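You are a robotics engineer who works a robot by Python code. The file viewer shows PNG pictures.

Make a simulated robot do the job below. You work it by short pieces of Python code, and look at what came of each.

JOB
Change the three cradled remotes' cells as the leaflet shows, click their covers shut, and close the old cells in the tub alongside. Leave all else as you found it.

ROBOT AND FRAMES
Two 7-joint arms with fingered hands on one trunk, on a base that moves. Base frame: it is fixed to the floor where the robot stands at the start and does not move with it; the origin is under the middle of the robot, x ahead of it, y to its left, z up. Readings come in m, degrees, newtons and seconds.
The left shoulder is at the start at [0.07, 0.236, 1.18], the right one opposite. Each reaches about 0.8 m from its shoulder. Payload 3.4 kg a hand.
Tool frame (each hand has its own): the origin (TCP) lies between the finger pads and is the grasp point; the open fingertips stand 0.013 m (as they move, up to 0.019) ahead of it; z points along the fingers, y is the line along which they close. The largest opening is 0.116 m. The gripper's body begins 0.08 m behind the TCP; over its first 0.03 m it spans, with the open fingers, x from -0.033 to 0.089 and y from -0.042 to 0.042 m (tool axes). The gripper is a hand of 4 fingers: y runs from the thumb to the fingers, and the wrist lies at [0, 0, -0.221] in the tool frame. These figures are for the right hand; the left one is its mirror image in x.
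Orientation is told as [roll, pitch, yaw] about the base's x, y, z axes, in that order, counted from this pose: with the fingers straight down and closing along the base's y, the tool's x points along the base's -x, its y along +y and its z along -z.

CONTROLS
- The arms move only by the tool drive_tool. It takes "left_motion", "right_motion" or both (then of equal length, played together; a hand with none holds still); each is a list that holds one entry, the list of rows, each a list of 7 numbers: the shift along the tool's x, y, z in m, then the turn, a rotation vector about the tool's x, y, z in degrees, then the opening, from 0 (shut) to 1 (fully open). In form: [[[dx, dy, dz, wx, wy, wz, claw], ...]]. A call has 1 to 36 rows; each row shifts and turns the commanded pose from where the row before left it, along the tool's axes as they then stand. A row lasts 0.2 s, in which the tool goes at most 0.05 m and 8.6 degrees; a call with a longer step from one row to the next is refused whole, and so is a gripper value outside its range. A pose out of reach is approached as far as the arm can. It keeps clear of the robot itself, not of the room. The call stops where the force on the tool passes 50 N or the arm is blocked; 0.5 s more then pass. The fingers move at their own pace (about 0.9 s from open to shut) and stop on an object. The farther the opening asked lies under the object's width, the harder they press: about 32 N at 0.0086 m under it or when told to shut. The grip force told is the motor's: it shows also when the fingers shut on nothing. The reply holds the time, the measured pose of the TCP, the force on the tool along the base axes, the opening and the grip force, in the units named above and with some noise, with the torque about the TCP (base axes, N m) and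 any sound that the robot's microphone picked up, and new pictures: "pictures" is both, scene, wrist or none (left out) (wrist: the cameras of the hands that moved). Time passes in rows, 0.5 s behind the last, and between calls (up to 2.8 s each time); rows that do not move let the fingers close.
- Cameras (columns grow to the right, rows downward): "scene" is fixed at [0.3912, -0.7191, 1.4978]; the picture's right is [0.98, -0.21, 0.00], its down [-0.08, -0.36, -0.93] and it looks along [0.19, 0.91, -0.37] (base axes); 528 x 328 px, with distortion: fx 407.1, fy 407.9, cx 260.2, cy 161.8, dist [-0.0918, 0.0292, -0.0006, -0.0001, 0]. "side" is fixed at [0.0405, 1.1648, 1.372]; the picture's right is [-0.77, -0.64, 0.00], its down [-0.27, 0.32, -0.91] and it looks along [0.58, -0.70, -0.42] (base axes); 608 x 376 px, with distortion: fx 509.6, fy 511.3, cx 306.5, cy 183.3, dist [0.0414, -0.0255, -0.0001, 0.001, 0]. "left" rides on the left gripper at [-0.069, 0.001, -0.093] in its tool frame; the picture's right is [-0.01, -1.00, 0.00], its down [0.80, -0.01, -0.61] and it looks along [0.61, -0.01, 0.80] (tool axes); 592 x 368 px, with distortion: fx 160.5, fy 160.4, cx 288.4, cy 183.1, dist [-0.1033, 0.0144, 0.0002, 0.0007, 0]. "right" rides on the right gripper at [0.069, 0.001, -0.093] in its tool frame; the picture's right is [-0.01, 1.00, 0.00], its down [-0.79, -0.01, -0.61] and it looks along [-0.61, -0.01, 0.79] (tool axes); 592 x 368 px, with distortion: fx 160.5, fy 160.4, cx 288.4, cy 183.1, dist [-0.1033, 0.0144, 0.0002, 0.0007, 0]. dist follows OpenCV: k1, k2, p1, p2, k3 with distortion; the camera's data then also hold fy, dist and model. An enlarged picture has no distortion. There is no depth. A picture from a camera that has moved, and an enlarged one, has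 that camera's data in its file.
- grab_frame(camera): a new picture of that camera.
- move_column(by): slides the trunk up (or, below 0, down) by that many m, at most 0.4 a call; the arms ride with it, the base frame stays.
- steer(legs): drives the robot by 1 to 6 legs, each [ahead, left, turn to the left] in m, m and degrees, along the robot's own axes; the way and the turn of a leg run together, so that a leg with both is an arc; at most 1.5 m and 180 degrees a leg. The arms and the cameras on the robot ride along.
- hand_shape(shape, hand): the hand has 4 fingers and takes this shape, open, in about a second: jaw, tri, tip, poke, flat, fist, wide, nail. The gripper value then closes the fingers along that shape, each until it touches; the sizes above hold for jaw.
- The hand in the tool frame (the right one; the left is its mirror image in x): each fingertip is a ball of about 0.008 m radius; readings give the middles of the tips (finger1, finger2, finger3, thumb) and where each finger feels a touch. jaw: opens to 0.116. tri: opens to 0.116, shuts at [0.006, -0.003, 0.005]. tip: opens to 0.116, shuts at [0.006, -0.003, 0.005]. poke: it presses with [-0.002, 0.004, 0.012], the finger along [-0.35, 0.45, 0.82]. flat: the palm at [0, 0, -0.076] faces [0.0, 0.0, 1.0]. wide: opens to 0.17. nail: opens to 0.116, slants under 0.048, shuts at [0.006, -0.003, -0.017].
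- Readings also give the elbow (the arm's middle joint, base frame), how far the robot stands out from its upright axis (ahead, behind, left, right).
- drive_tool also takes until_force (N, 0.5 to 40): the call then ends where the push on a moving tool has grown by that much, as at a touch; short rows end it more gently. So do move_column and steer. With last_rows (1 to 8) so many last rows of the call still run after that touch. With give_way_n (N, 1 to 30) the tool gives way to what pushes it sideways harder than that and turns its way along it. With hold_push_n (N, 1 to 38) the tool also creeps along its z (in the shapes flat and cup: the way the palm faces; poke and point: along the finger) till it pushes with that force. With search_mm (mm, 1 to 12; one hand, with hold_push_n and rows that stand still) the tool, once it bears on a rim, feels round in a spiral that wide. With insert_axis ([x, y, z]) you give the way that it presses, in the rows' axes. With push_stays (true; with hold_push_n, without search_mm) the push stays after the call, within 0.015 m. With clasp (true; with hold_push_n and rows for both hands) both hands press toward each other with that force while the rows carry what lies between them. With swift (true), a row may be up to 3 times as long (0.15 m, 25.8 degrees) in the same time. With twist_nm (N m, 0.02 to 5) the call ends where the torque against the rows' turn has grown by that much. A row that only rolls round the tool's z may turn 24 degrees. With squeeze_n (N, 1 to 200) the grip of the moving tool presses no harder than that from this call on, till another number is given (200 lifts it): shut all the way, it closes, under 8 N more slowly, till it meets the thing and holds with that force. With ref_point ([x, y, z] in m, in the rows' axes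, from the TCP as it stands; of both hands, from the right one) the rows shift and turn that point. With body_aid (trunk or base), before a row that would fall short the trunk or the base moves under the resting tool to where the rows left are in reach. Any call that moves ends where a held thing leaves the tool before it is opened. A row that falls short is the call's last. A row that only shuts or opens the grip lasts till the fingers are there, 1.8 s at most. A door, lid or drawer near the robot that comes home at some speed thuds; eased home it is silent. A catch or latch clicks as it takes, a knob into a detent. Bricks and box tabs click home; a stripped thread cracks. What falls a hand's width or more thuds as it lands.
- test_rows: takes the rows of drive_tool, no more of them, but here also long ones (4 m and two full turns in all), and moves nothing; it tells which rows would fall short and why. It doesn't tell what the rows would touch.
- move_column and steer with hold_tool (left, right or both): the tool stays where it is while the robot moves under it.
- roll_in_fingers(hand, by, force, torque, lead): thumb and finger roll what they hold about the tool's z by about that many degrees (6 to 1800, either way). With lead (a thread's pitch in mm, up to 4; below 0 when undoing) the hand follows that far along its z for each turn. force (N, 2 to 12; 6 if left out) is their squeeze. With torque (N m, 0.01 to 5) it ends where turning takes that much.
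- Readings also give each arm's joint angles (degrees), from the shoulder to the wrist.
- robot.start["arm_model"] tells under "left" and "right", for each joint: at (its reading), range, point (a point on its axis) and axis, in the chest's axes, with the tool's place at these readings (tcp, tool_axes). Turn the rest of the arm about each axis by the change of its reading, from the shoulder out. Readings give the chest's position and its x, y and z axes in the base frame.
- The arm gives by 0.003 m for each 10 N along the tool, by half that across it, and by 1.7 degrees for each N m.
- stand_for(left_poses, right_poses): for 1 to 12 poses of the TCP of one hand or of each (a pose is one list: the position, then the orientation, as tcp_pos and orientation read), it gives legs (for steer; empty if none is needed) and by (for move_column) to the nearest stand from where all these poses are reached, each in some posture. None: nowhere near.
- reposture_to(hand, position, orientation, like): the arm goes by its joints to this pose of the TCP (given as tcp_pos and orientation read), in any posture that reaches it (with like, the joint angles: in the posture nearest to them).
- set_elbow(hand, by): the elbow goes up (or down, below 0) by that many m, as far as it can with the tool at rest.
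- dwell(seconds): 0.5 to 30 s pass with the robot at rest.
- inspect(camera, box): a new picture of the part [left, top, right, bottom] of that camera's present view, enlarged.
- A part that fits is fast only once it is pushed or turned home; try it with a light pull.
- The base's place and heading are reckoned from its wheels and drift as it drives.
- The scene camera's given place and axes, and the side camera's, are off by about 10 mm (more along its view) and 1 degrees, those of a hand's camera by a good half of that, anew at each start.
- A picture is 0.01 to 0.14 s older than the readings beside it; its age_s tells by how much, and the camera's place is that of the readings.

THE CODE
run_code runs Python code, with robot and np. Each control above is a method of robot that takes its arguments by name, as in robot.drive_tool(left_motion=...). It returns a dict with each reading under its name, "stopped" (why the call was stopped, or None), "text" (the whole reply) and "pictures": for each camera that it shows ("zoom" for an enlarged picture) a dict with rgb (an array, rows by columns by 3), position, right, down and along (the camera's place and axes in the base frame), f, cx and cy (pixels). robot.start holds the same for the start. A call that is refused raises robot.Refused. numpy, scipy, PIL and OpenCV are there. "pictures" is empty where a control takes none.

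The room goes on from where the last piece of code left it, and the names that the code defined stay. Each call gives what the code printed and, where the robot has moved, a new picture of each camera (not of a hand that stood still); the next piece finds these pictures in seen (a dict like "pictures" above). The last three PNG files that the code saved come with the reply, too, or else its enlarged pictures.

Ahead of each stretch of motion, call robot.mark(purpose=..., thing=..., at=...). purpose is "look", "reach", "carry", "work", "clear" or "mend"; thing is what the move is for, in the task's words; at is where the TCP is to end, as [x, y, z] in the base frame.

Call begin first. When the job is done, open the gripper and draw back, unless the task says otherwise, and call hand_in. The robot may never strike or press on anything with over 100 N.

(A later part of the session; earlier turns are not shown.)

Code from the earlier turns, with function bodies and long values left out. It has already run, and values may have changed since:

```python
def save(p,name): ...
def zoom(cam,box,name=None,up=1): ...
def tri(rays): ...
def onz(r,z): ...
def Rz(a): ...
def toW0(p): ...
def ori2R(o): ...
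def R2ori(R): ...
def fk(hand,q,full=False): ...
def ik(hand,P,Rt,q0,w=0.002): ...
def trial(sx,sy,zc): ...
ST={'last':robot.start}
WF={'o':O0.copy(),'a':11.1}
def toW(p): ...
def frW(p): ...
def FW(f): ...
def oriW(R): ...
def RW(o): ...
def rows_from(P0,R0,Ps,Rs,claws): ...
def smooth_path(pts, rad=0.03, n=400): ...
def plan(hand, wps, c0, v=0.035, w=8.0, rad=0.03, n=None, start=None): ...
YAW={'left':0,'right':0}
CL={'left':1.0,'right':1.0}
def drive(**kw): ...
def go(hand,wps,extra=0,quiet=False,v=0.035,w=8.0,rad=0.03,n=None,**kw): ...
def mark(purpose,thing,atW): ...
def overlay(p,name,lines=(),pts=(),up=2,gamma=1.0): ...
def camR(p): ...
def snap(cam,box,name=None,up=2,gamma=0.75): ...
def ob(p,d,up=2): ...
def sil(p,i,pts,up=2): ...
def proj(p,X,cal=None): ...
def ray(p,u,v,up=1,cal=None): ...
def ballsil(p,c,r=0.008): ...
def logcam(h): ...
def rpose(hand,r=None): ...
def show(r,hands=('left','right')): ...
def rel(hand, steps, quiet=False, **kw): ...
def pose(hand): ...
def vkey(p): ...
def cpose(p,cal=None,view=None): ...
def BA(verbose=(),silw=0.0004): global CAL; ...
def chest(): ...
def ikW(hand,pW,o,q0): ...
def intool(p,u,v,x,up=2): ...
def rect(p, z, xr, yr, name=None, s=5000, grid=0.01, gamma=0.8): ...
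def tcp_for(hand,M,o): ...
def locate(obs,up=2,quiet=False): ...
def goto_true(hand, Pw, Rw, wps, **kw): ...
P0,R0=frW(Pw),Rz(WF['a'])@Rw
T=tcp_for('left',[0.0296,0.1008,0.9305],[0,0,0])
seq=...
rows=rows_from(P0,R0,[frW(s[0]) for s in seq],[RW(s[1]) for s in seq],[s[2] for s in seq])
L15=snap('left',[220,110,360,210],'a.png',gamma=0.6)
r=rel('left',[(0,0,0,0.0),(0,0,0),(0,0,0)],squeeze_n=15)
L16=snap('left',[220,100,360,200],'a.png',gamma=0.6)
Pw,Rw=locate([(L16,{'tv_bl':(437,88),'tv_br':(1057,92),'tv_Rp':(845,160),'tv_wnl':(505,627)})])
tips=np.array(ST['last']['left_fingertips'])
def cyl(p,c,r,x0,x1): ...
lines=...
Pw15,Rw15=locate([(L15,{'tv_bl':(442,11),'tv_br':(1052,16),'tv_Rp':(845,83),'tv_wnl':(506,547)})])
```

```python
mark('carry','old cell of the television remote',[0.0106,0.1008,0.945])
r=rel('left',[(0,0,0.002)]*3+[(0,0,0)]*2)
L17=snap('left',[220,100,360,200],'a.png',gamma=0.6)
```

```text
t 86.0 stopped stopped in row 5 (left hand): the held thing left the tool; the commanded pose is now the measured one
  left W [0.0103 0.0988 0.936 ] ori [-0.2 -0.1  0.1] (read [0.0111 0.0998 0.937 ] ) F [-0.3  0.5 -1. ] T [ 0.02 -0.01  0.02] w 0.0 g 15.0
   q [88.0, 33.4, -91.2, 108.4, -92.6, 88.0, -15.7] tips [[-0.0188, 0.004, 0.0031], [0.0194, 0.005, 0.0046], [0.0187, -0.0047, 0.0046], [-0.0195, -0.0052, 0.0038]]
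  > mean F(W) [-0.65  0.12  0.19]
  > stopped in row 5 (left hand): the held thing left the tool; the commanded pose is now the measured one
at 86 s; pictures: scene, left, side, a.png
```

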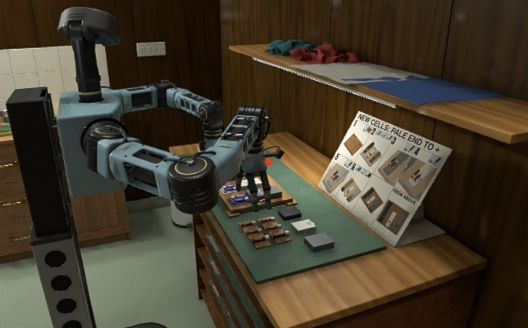

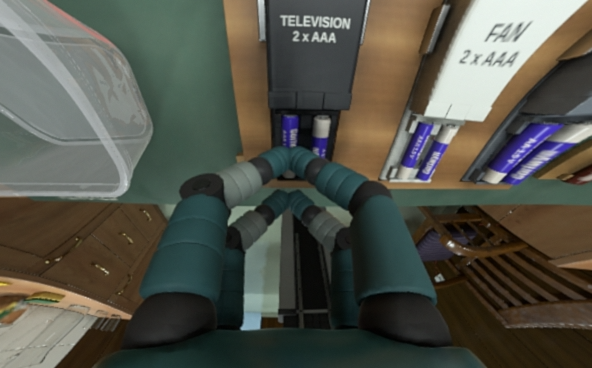

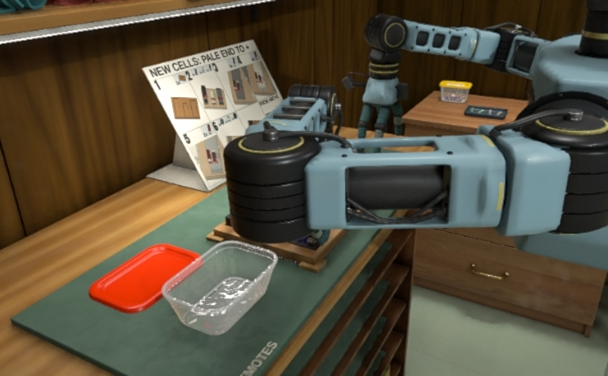

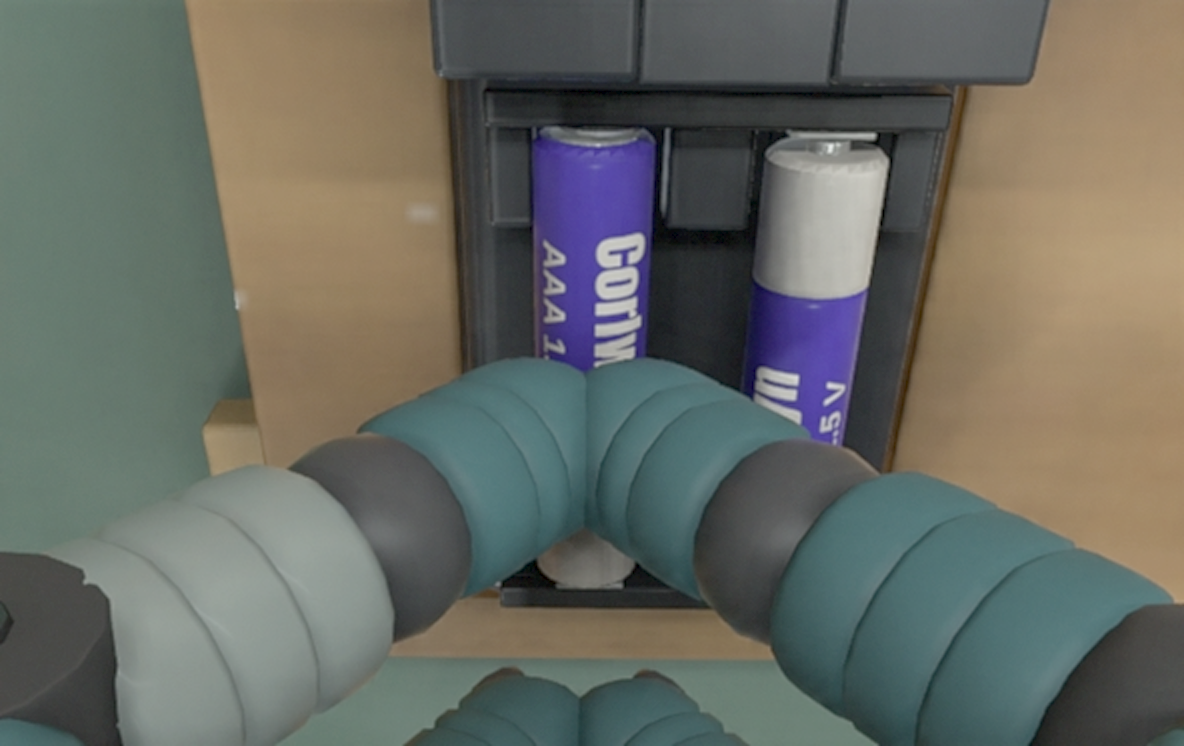

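```python
mark('mend','old cell of the television remote',[0.0106,0.1005,0.912])
r=rel('left',[(0,0,0.006,0.05),(0,0,0.006,0.1)],quiet=True)
r=robot.hand_shape(shape='nail',hand='left'); ST['last'].update(r); CL['left']=1.0
r=rel('left',[(0,0,0,0.6),(0,0,0,0.35),(0,0,-0.002,0.22),(0,0,-0.004,0.15),(0,0,-0.005,0.11),(0,0,-0.005,0.085),(0,0,-0.003,0.085),(0,0,0),(0,0,0)])
L18=snap('left',[210,100,370,240],'a.png',gamma=0.6)
```

```text
t 91.7 stopped None
  left W [0.0115 0.0984 0.9285] ori [-0.1 -0.1  0. ] (read [0.0121 0.0989 0.9292] ) F [ 0.4 -0.2 -0.4] T [0.01 0.01 0.01] w 0.0105 g 0.0
   q [87.3, 33.3, -91.6, 108.2, -93.5, 87.4, -15.8] tips [[-0.0189, 0.0137, -0.0178], [0.0188, 0.0128, -0.018], [0.0192, -0.0135, -0.0189], [-0.0193, -0.0126, -0.0185]]
  > mean F(W) [-0.25  0.06 -0.09]
at 92 s; pictures: scene, left, side, a.png
```

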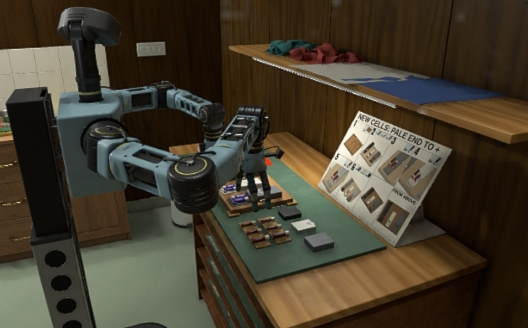

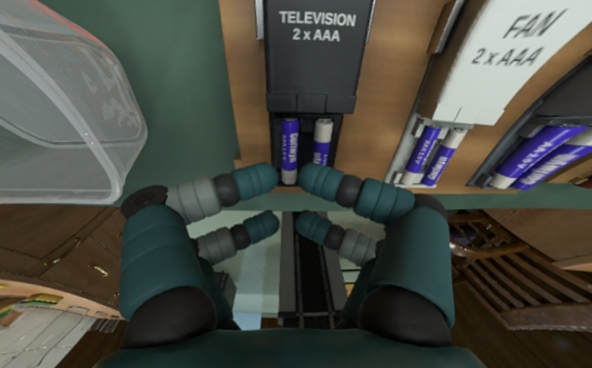

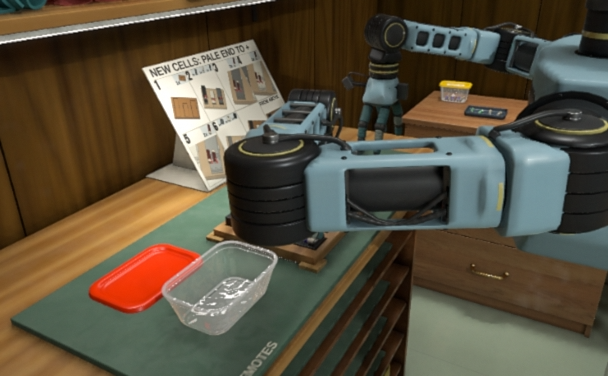

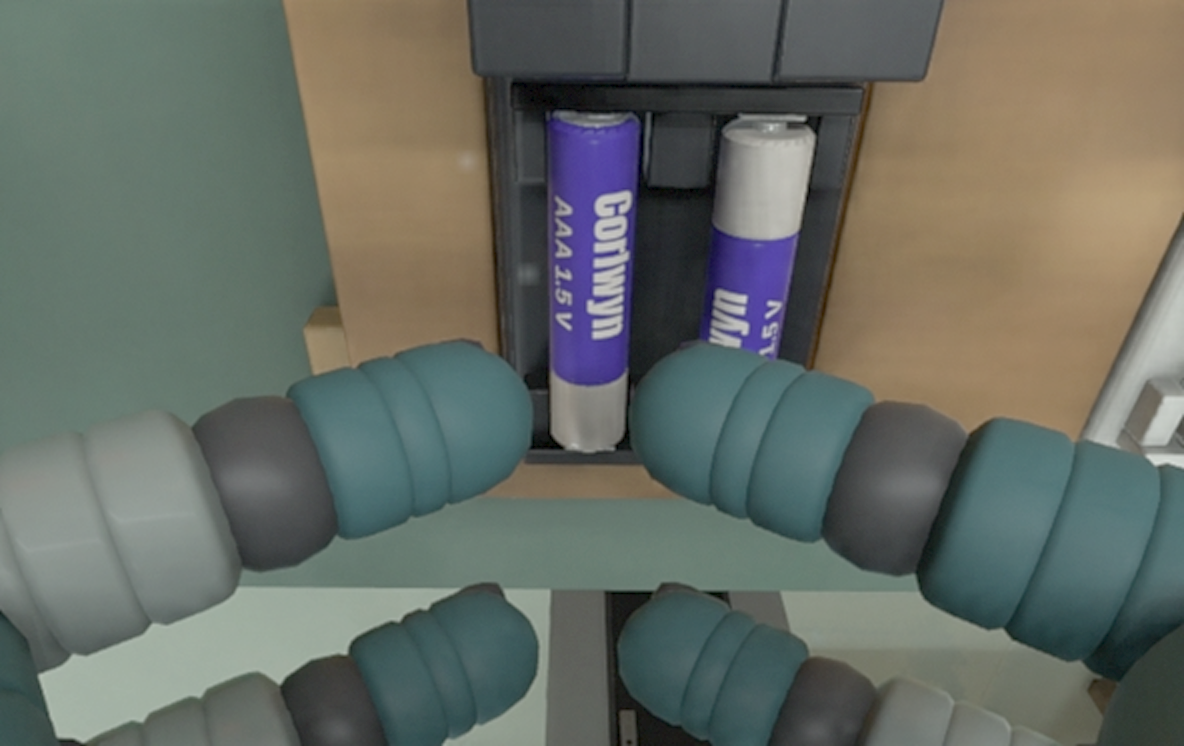

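```python
Pw,Rw=locate([(L18,{'tv_bl':(473,74),'tv_br':(924,80),'tv_Rp':(773,128),'cr_nl':(362,495)})])
print('tip',intool(L18,452,418,-0.019),'dip',intool(L18,266,484,-0.019),'tip',intool(L18,710,420,-0.019),'dip',intool(L18,893,489,-0.019))
print('nail',intool(L18,500,583,0.0145),intool(L18,662,583,0.0145),'ball far',intool(L18,478,650,0.019),intool(L18,679,650,0.019))
```

```text
shift mm [-0.79  1.57  1.77] rot [-0.03 -0.02  0.21] res [-1.   0.   1.3  0.1 -2.3 -0.3  4.7  0.3] 
 true tcp [0.01   0.0994 0.9295] ori [-0.09 -0.13  0.28]
tip [-0.019   0.0134 -0.0178] dip [-0.019   0.029  -0.0285] tip [-0.019  -0.0129 -0.0178] dip [-0.019  -0.0284 -0.0284]
nail [ 0.0145  0.0109 -0.0091] [ 0.0145 -0.0111 -0.0089] ball far [ 0.019   0.0134 -0.0168] [ 0.019  -0.013  -0.0165]
at 92 s; pictures: none, as the robot has not moved
```

```python
Pw,Rw=locate([(L18,{'tv_bl':(473,74),'tv_br':(924,80),'tv_Rp':(773,128)})])
NAIL={'left':np.array([-0.019,0,-0.018]),'right':np.array([0.019,0,-0.018])}
def tcp_for(hand,M,o):
    R=Rz(WF['a']).T@RW(o); return np.array(M)-R@NAIL[hand]
oL=[-5,0,0]; T=tcp_for('left',[0.0296,0.1008,0.9276],oL); print(T)
r=goto_true('left',Pw,Rw,[(T+[0,0,0.007],oL,0.055)],n=3,quiet=True)
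r=rel('left',[(0,0,-0.002)]*2+[(0,0,-0.001)]*8,until_force=4)
L19=snap('left',[220,120,360,220],'a.png',gamma=0.6)
```

```text
shift mm [-0.62  1.87  2.27] rot [ 0.02 -0.02  0.03] res [ 0.1  0.5  1.1 -0.1 -1.9 -0.4] 
 true tcp [0.0102 0.0997 0.93  ] ori [-0.04 -0.13  0.1 ]
[0.0106 0.0992 0.9097]
t 95.2 stopped stopped in row 9 (left hand): the force on the tool changed by as much as was asked; the commanded pose now lies on the row's line, as far along as the tool got
  left W [0.0101 0.0984 0.9091] ori [-5.2 -0.2  0. ] (read [0.0104 0.0994 0.9092] ) F [-0.3  0.5  3. ] T [-0.03 -0.05 -0.02] w 0.0063 g 0.0
   q [83.8, 36.8, -91.5, 109.6, -95.2, 81.6, -18.0] tips [[-0.0192, 0.0116, -0.0182], [0.0191, 0.0117, -0.0171], [0.0191, -0.0106, -0.0171], [-0.0195, -0.0105, -0.0175]]
  > left_touch: [-, -, -, [-0.0192, -0.0107, -0.0124]]
  > stopped in row 9 (left hand): the force on the tool changed by as much as was asked; the commanded pose now lies on the row's line, as far along as the tool got
at 95 s; pictures: scene, left, side, a.png
```

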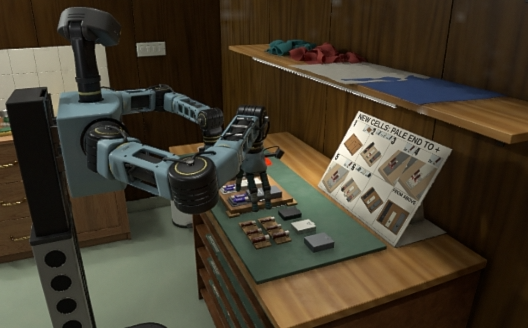

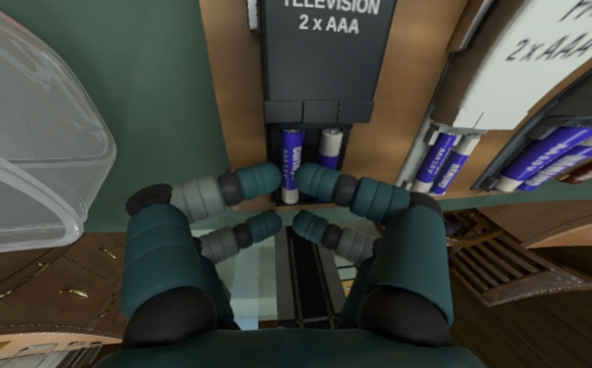

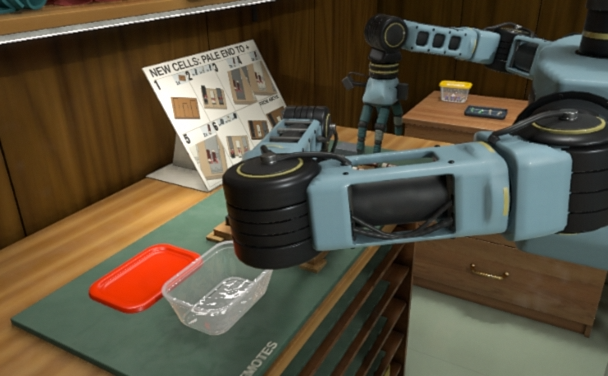

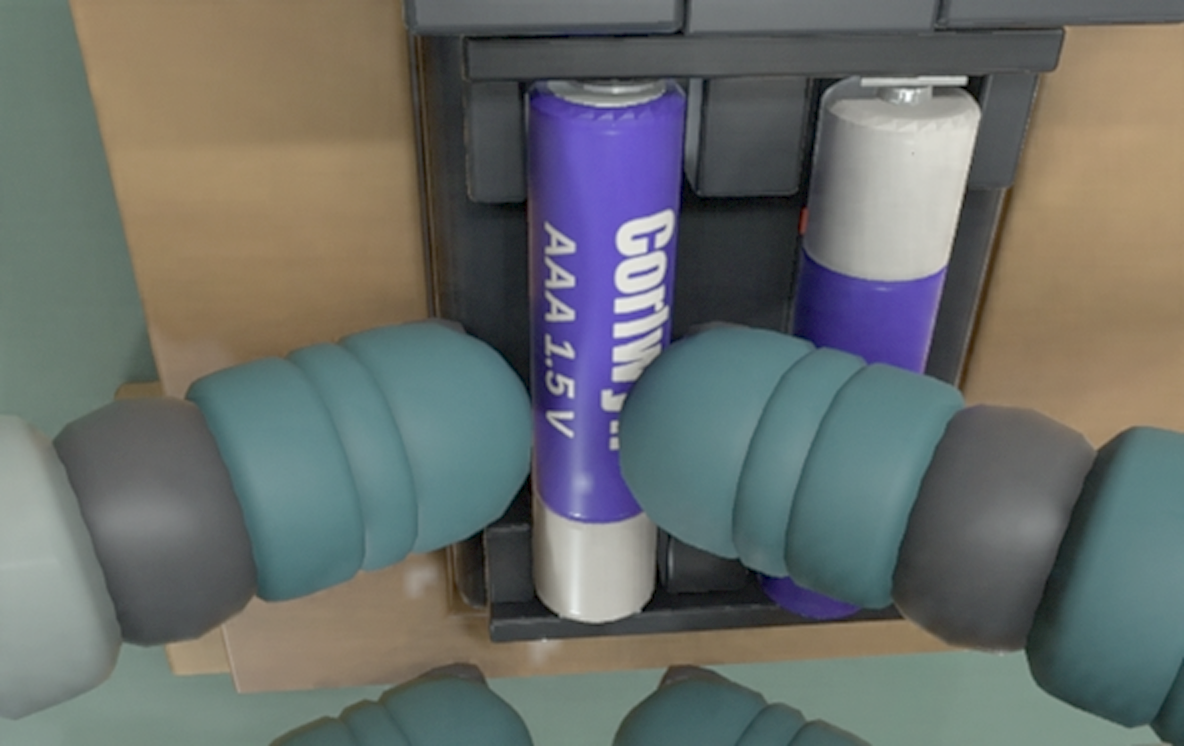

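```python
Pw,Rw=locate([(L19,{'tv_bl':(408,31),'tv_Rp':(905,97),'tv_wnl':(492,641),'cr_nl':(237,692)})])
mark('reach','old cell of the television remote',[0.0106,0.0992,0.909])
r=rel('left',[(0,0,0,0.055),(0,0,0,0.055),(0,0,0,0.0)]+[(0,0,0)]*3,squeeze_n=5,hold_push_n=5)
L20=snap('left',[220,120,360,220],'a.png',gamma=0.6)
```

```text
shift mm [0.11 1.85 1.21] rot [ 0.03 -0.02  0.  ] res [ 0.4  0.7 -0.1 -1.4 -0.4  1.4 -0.2 -0.8] 
 true tcp [0.0099 0.0993 0.9101] ori [-5.11 -0.21  0.03]
t 97.8 stopped None
  left W [0.011  0.0978 0.9082] ori [-5.1 -0.4 -0.1] (read [0.0118 0.0986 0.9089] ) F [ 0.3 -1.7  5.2] T [-0.01 -0.08 -0.02] w 0.0021 g 4.7
   q [83.7, 36.9, -91.6, 109.7, -95.4, 81.5, -18.0] tips [[-0.0194, 0.0062, -0.0188], [0.019, 0.0073, -0.0192], [0.019, -0.0067, -0.0194], [-0.0196, -0.0104, -0.0184]]
  > mean F(W) [ 0.42 -1.17  4.23]
  > left_touch: [[-0.0188, 0.0035, -0.0134], -, -, [-0.0187, -0.0053, -0.0147]]
at 98 s; pictures: scene, left, side, a.png
```

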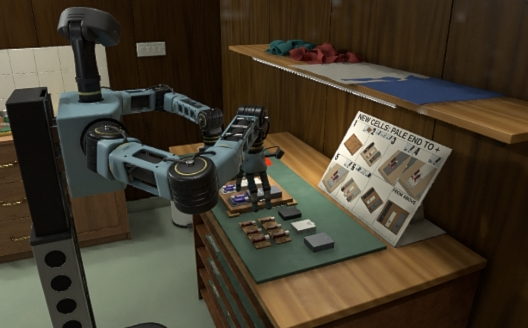

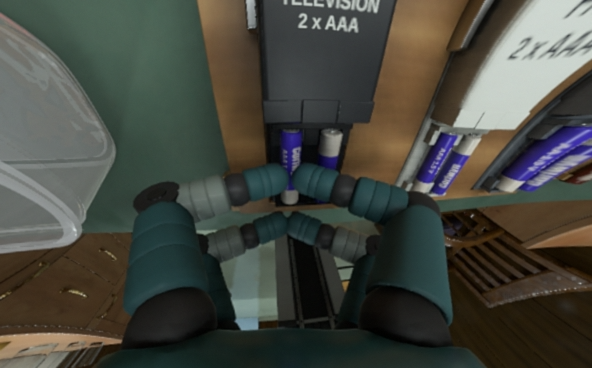

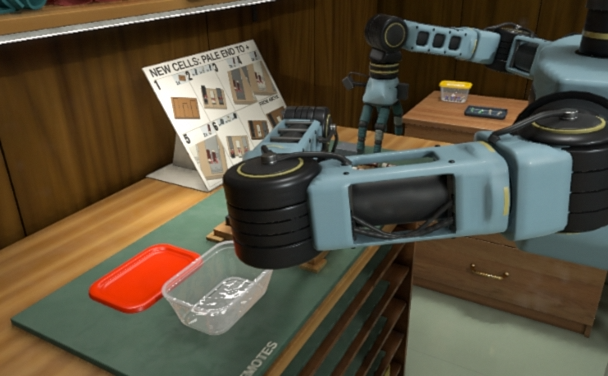

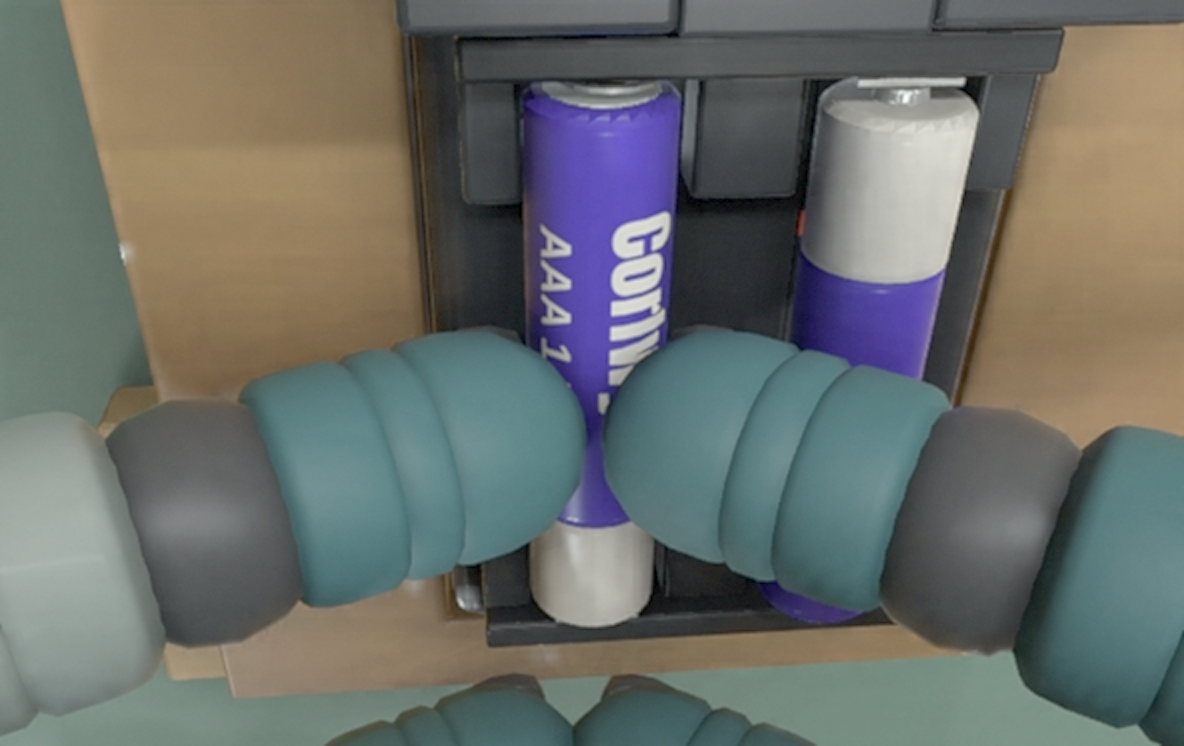

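```python
mark('carry','old cell of the television remote',[0.0106,0.0992,0.93])
r=rel('left',[(0,0,0.003),(0,0,0.004),(0,0,0.004),(0,0,0),(0,0,0)])
L21=snap('left',[220,110,360,220],'a.png',gamma=0.6)
```

```text
t 99.1 stopped stopped in row 5 (left hand): the held thing left the tool; the commanded pose is now the measured one
  left W [0.0107 0.0989 0.9166] ori [-5.1 -0.1 -0.1] (read [0.0108 0.0997 0.9169] ) F [ 0.2  0.3 -0.1] T [-0.03 -0.01 -0.03] w 0.0003 g 4.7
   q [84.4, 37.0, -90.8, 109.8, -94.3, 82.5, -18.0] tips [[-0.0191, 0.0054, -0.0187], [0.0191, 0.0064, -0.0189], [0.019, -0.0067, -0.0194], [-0.02, -0.0082, -0.018]]
  > mean F(W) [-0.44  0.1  -0.47]
  > stopped in row 5 (left hand): the held thing left the tool; the commanded pose is now the measured one
at 99 s; pictures: scene, left, side, a.png
```

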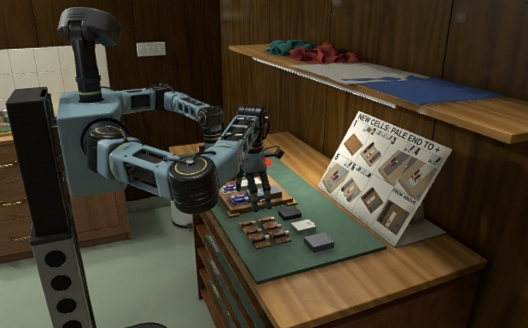

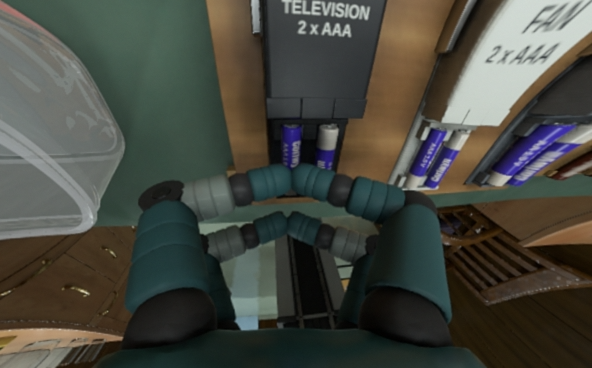

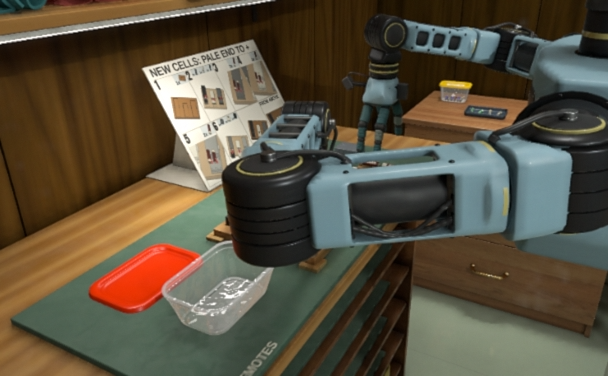

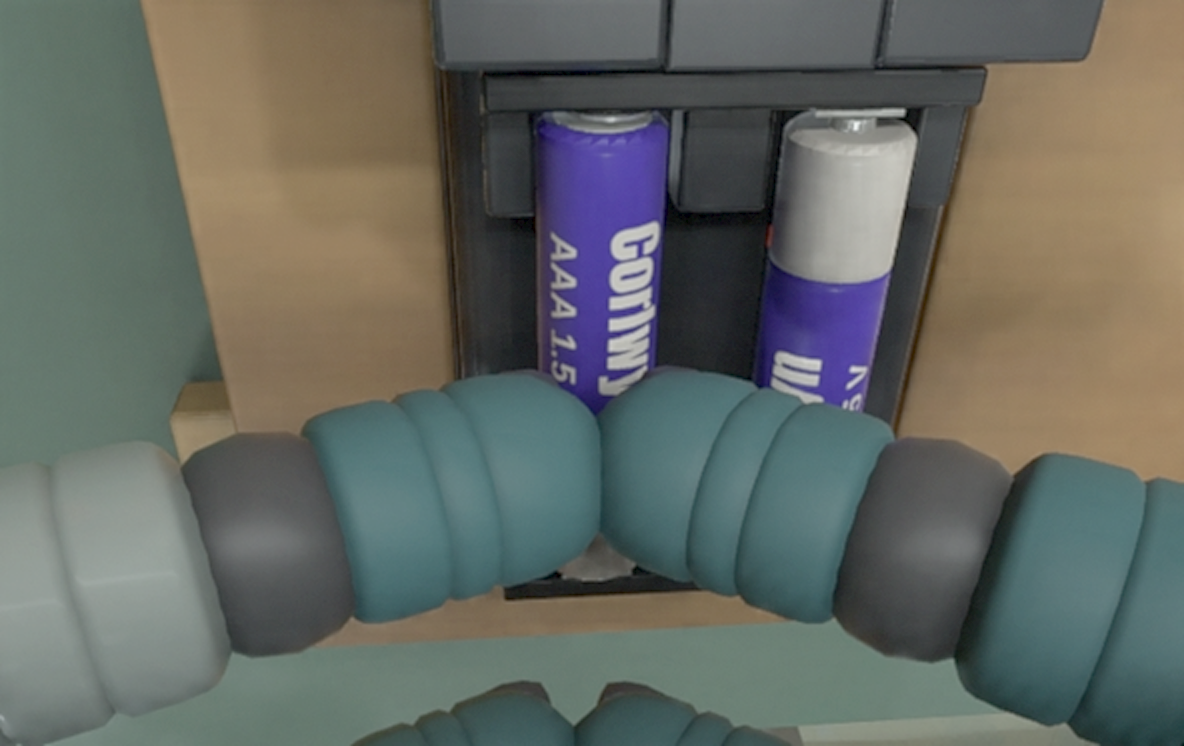

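```python
Pw,Rw=locate([(L21,{'tv_bl':(438,67),'tv_br':(1086,59),'tv_Rp':(854,125),'tv_wnl':(505,600)})])
mark('mend','old cell of the television remote',[0.0106,0.0992,0.907])
oL=[-7,0,0]; T=tcp_for('left',[0.0296,0.1010,0.9276],oL); print(T)
r=goto_true('left',Pw,Rw,[(T+[0,0,0.006],oL,0.06)],n=2,extra=1,quiet=True)
r=rel('left',[(0,0,-0.002)]*2+[(0,0,-0.001)]*9,until_force=9)
L22=snap('left',[220,120,360,220],'a.png',gamma=0.6)
```

```text
shift mm [-0.45  1.89  1.63] rot [ 0.03 -0.01  0.05] res [ 0.4  0.6  0.7 -0.5 -1.2 -0.1 -0.2  0.1] 
 true tcp [0.0102 0.1    0.9179] ori [-5.03 -0.07 -0.  ]
[0.0106 0.0988 0.9097]
t 102.5 stopped stopped in row 11 (left hand): the force on the tool changed by as much as was asked; the commanded pose now lies on the row's line, as far along as the tool got
  left W [0.0104 0.0984 0.9094] ori [-7.2 -0.4  0. ] (read [0.0108 0.0991 0.9091] ) F [-2.1  1.2  5.2] T [-0.06 -0.12  0.  ] w 0.0065 g 0.1
   q [82.9, 38.3, -90.7, 110.1, -95.2, 80.0, -19.0] tips [[-0.0188, 0.011, -0.0166], [0.0194, 0.0123, -0.0165], [0.0187, -0.0119, -0.0174], [-0.0192, -0.0118, -0.0167]]
  > left_touch: [-, -, -, [-0.0184, -0.0131, -0.013]]
  > stopped in row 11 (left hand): the force on the tool changed by as much as was asked; the commanded pose now lies on the row's line, as far along as the tool got
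at 103 s; pictures: scene, left, side, a.png
```

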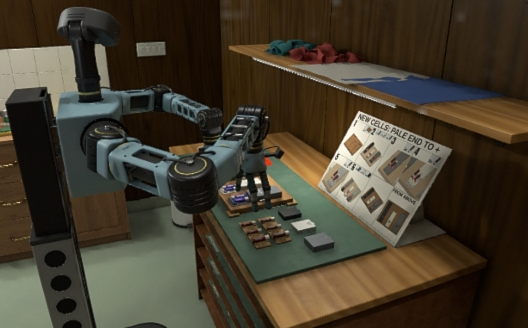

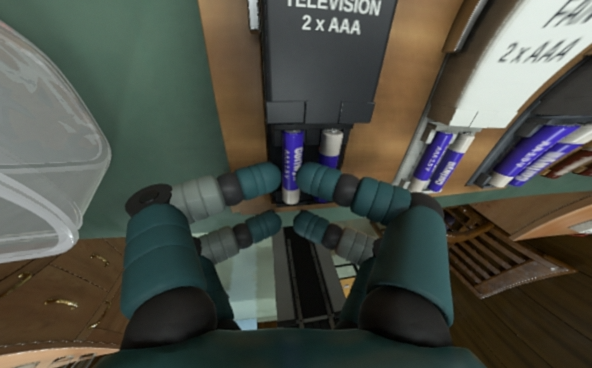

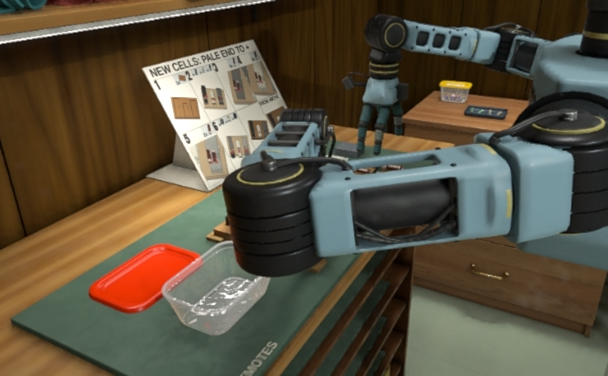

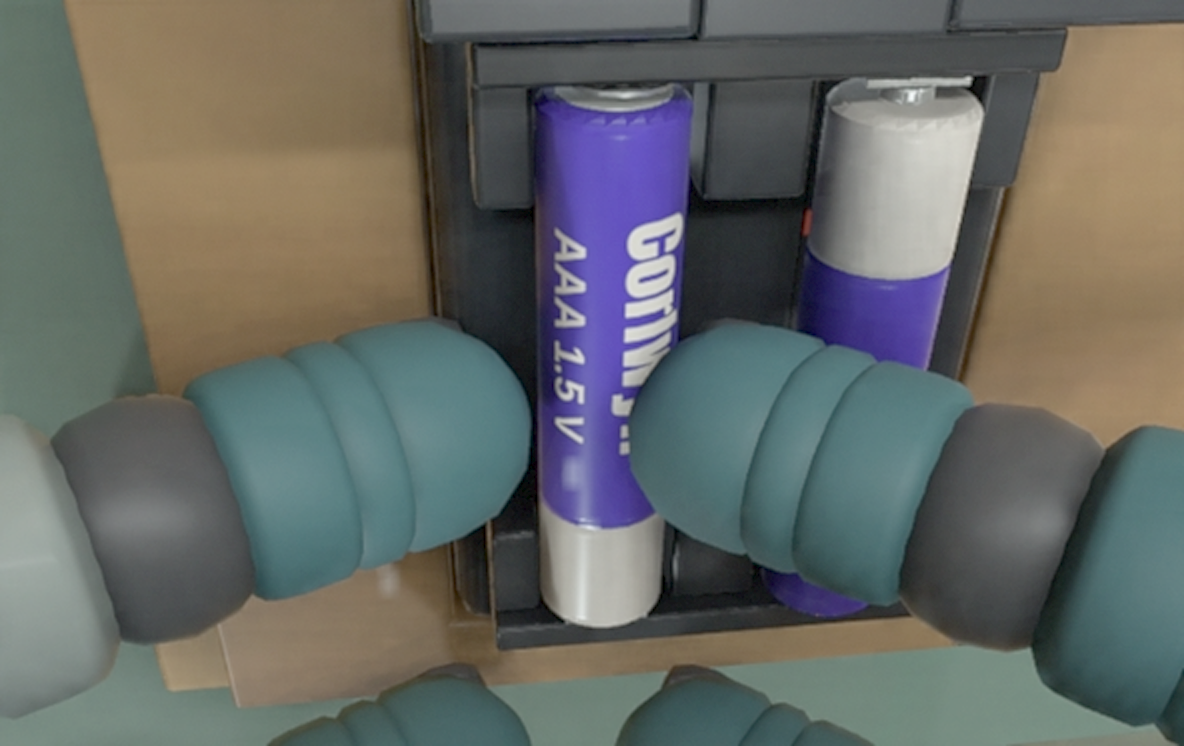

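```python
Pw,Rw=locate([(L22,{'tv_bl':(424,39),'tv_Rp':(909,97),'tv_wnl':(499,649),'cr_nl':(237,707)})])
P,R=pose('left'); wv=R.T@Rz(WF['a'])@np.array([-2.0,0,0])
rows=[[0,0,0,*map(float,wv),CL['left']]]*3+[[0,0,0,0,0,0,CL['left']]]*2
r=drive(left_motion=[rows],ref_point=[-0.019,-0.0118,-0.017],hold_push_n=6); show(r,('left',))
L23=snap('left',[220,120,360,220],'a.png',gamma=0.6)
```

```text
shift mm [0.13 1.7  0.02] rot [-0.02 -0.05 -0.01] res [ 0.2  0.6  0.1 -0.8 -0.6  1.1  0.1 -1.1] 
 true tcp [0.0102 0.0993 0.9097] ori [-7.15 -0.37  0.01]
t 104.0 stopped None
  left W [0.0105 0.0964 0.9073] ori [-13.2  -0.4   0.1] (read [0.0109 0.0968 0.9074] ) F [1.5 2.5 5.3] T [-0.04 -0.07  0.02] w 0.0073 g 0.2
   q [80.5, 42.2, -89.1, 111.8, -94.1, 75.0, -21.8] tips [[-0.019, 0.0114, -0.018], [0.0194, 0.0123, -0.0165], [0.0187, -0.0119, -0.0174], [-0.0183, -0.0113, -0.0175]]
  > mean F(W) [0.59 1.54 5.03]
  > left_touch: [[-0.0169, 0.0076, -0.0089], -, -, [-0.0188, -0.0134, -0.0133]]
at 104 s; pictures: scene, left, side, a.png
```

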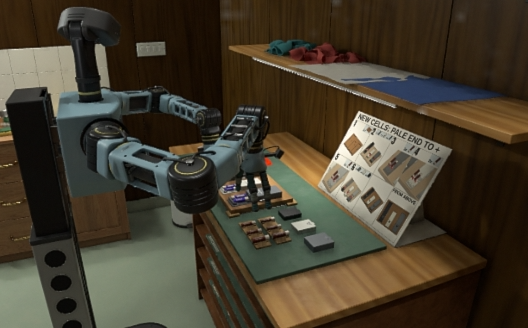

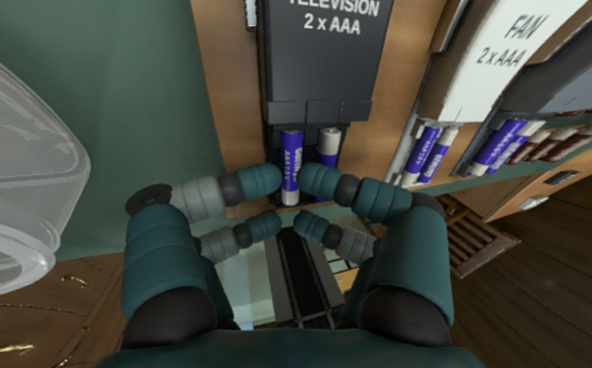

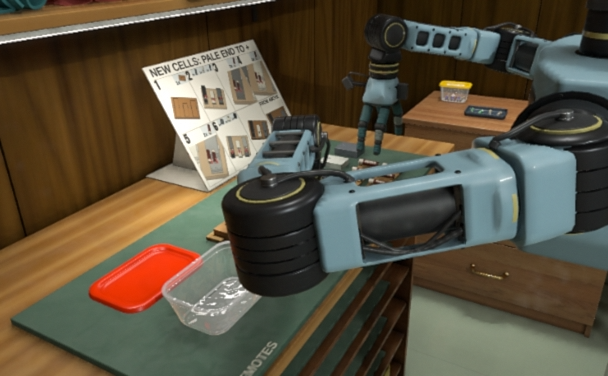

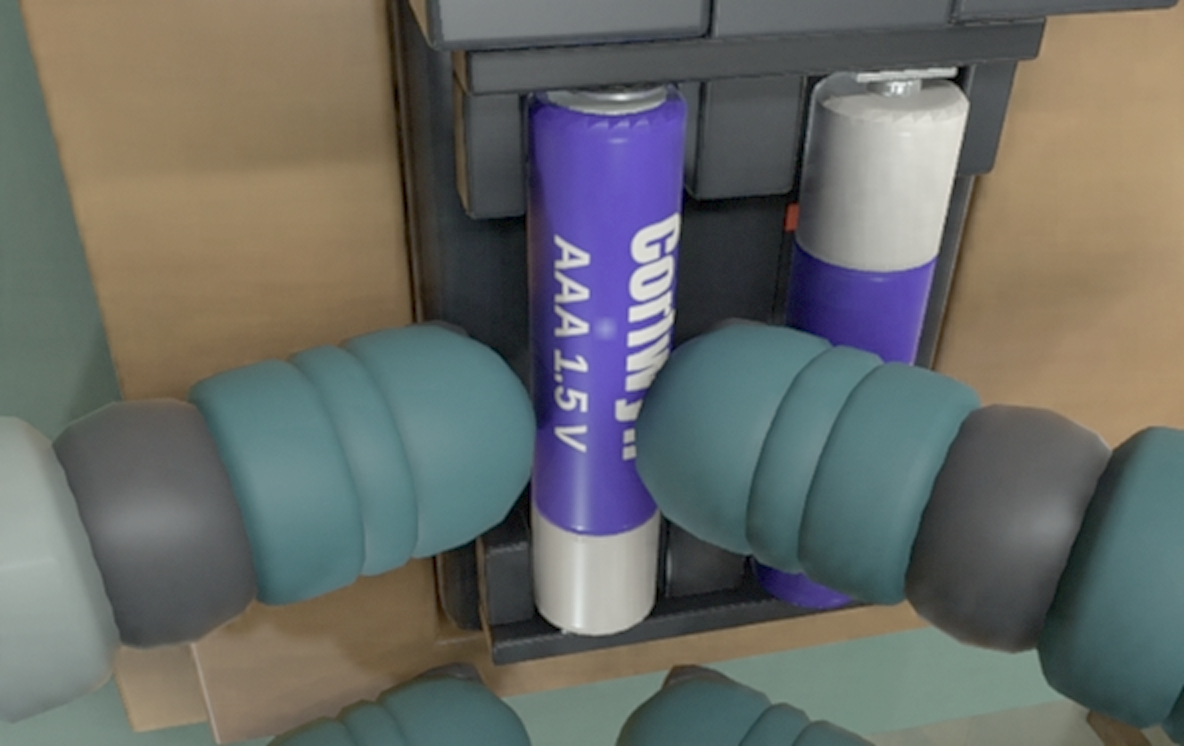

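```python
Pw,Rw=locate([(L23,{'tv_bl':(436,47),'tv_br':(1176,6),'tv_Rp':(899,89),'tv_wnl':(495,665),'cr_nl':(217,742)})])
print('nail',Pw+Rw@np.array([-0.0169,0.0076,-0.0089]))
r=rel('left',[(0,0,0,0.0)]+[(0,0,0)]*4,squeeze_n=20,hold_push_n=3)
L24=snap('left',[220,120,360,220],'a.png',gamma=0.6)
```

```text
shift mm [0.04 1.43 1.89] rot [-0.01 -0.1   0.14] res [ 0.1  1.3  1.5 -0.8 -2.1 -0.2 -0.4  0.2  0.3 -0.7] 
 true tcp [0.0101 0.0974 0.909 ] ori [-13.24  -0.33   0.17]
nail [0.027  0.1068 0.9161]
t 105.6 stopped None
  left W [0.0111 0.0956 0.9072] ori [-13.2  -0.3   0. ] (read [0.011  0.0965 0.9073] ) F [ 0.2 -0.4  2.3] T [-0.01  0.   -0.02] w 0.0034 g 5.2
   q [80.5, 42.1, -89.1, 111.6, -94.0, 75.1, -21.9] tips [[-0.0186, 0.0076, -0.0179], [0.0185, 0.0057, -0.0182], [0.0196, -0.007, -0.0189], [-0.0184, -0.0116, -0.0182]]
  > mean F(W) [0.39 0.39 2.63]
  > left_touch: [[-0.0189, 0.0035, -0.0151], -, -, [-0.0186, -0.0059, -0.0153]]
at 106 s; pictures: scene, left, side, a.png
```

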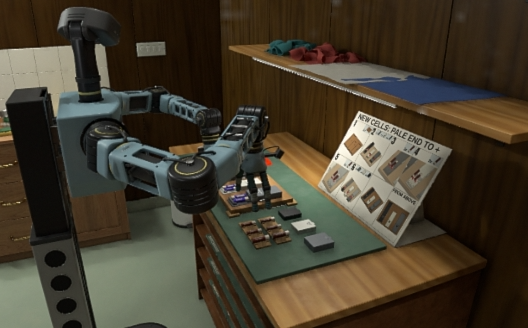

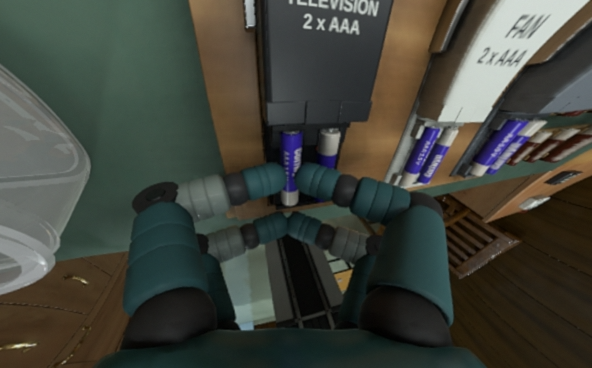

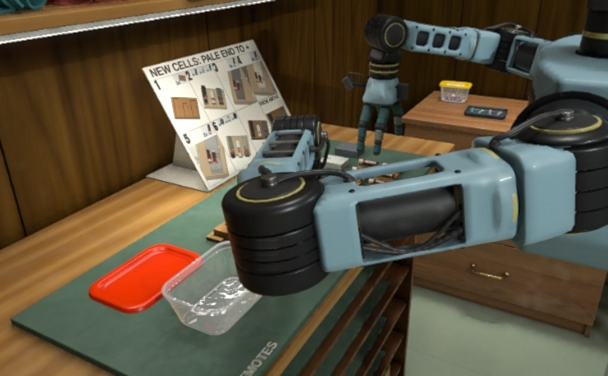

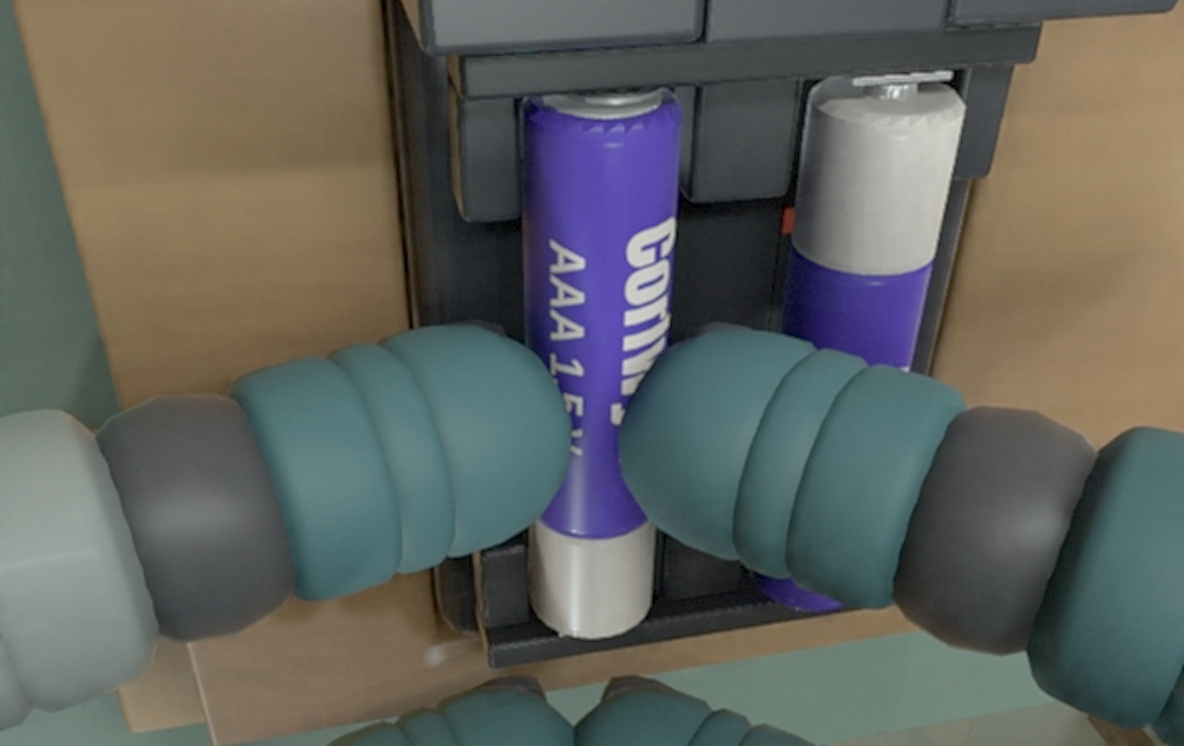

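```python
mark('work','old cell of the television remote',[0.0106,0.0965,0.915])
for i in range(4):
    r=rel('left',[(0,0,0.0006),(0,0,0.0006),(0,0,0),(0,0,0)])
    if r['stopped'] or 'heard' in r['text']: break
    if r['left_grip_width']<0.0015: break
L25=snap('left',[220,120,360,220],'a.png',gamma=0.6)
```

```text
t 106.5 stopped None
  left W [0.0107 0.0954 0.9082] ori [-13.1  -0.2   0. ] (read [0.0104 0.0959 0.9085] ) F [0.3 0.6 0.8] T [0.02 0.01 0.03] w 0.0028 g 4.9
   q [80.6, 42.1, -89.0, 111.6, -93.9, 75.3, -21.9] tips [[-0.0186, 0.0076, -0.0179], [0.0185, 0.0057, -0.0182], [0.0196, -0.007, -0.0189], [-0.0184, -0.0116, -0.0182]]
  > mean F(W) [-0.34 -0.01  0.87]
  > left_touch: [[-0.0187, 0.0027, -0.0146], -, -, [-0.0182, -0.0055, -0.015]]
t 107.4 stopped None
  left W [0.012  0.0964 0.9094] ori [-13.1  -0.2   0. ] (read [0.0122 0.0971 0.9097] ) F [0.5 0.8 2.1] T [-0.01 -0.04  0.01] w 0.0023 g 5.1
   q [80.7, 42.1, -88.9, 111.7, -93.8, 75.3, -21.9] tips [[-0.0189, 0.0067, -0.0173], [0.0185, 0.0057, -0.0182], [0.0196, -0.007, -0.0189], [-0.0181, -0.0097, -0.0183]]
  > mean F(W) [-0.2   0.88  1.5 ]
  > left_touch: [[-0.0188, 0.0033, -0.0129], -, -, [-0.0189, -0.0047, -0.013]]
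t 108.8 stopped None
  left W [0.0098 0.0962 0.911 ] ori [-13.1  -0.2  -0. ] (read [0.0107 0.097  0.9112] ) F [ 1.1 -0.2  0.7] T [-0.04 -0.01  0.03] w 0.0015 g 9.8
   q [80.7, 42.3, -88.8, 111.9, -93.7, 75.5, -21.9] tips [[-0.0189, 0.0067, -0.0173], [0.0185, 0.0057, -0.0182], [0.0196, -0.007, -0.0189], [-0.0181, -0.0097, -0.0183]]
  > mean F(W) [ 1.34 -0.08  0.18]
  > left_touch: [[-0.0182, 0.0028, -0.0107], -, -, [-0.0212, -0.0059, -0.0114]]
t 110.2 stopped None
  left W [0.0104 0.0973 0.9109] ori [-13.1  -0.    0. ] (read [0.0107 0.0984 0.9113] ) F [-0.6  0.3 -2.2] T [0.02 0.06 0.02] w 0.0003 g 20.0
   q [80.8, 42.2, -88.7, 111.8, -93.5, 75.6, -21.9] tips [[-0.0198, 0.0066, -0.0164], [0.0187, 0.0054, -0.019], [0.0195, -0.0047, -0.0189], [-0.0194, -0.009, -0.0169]]
  > mean F(W) [-0.09  0.02 -2.63]
  > left_touch: [[-0.0189, 0.004, -0.0087], -, -, [-0.0186, -0.0057, -0.0105]]
at 110 s; pictures: scene, left, side, a.png
```

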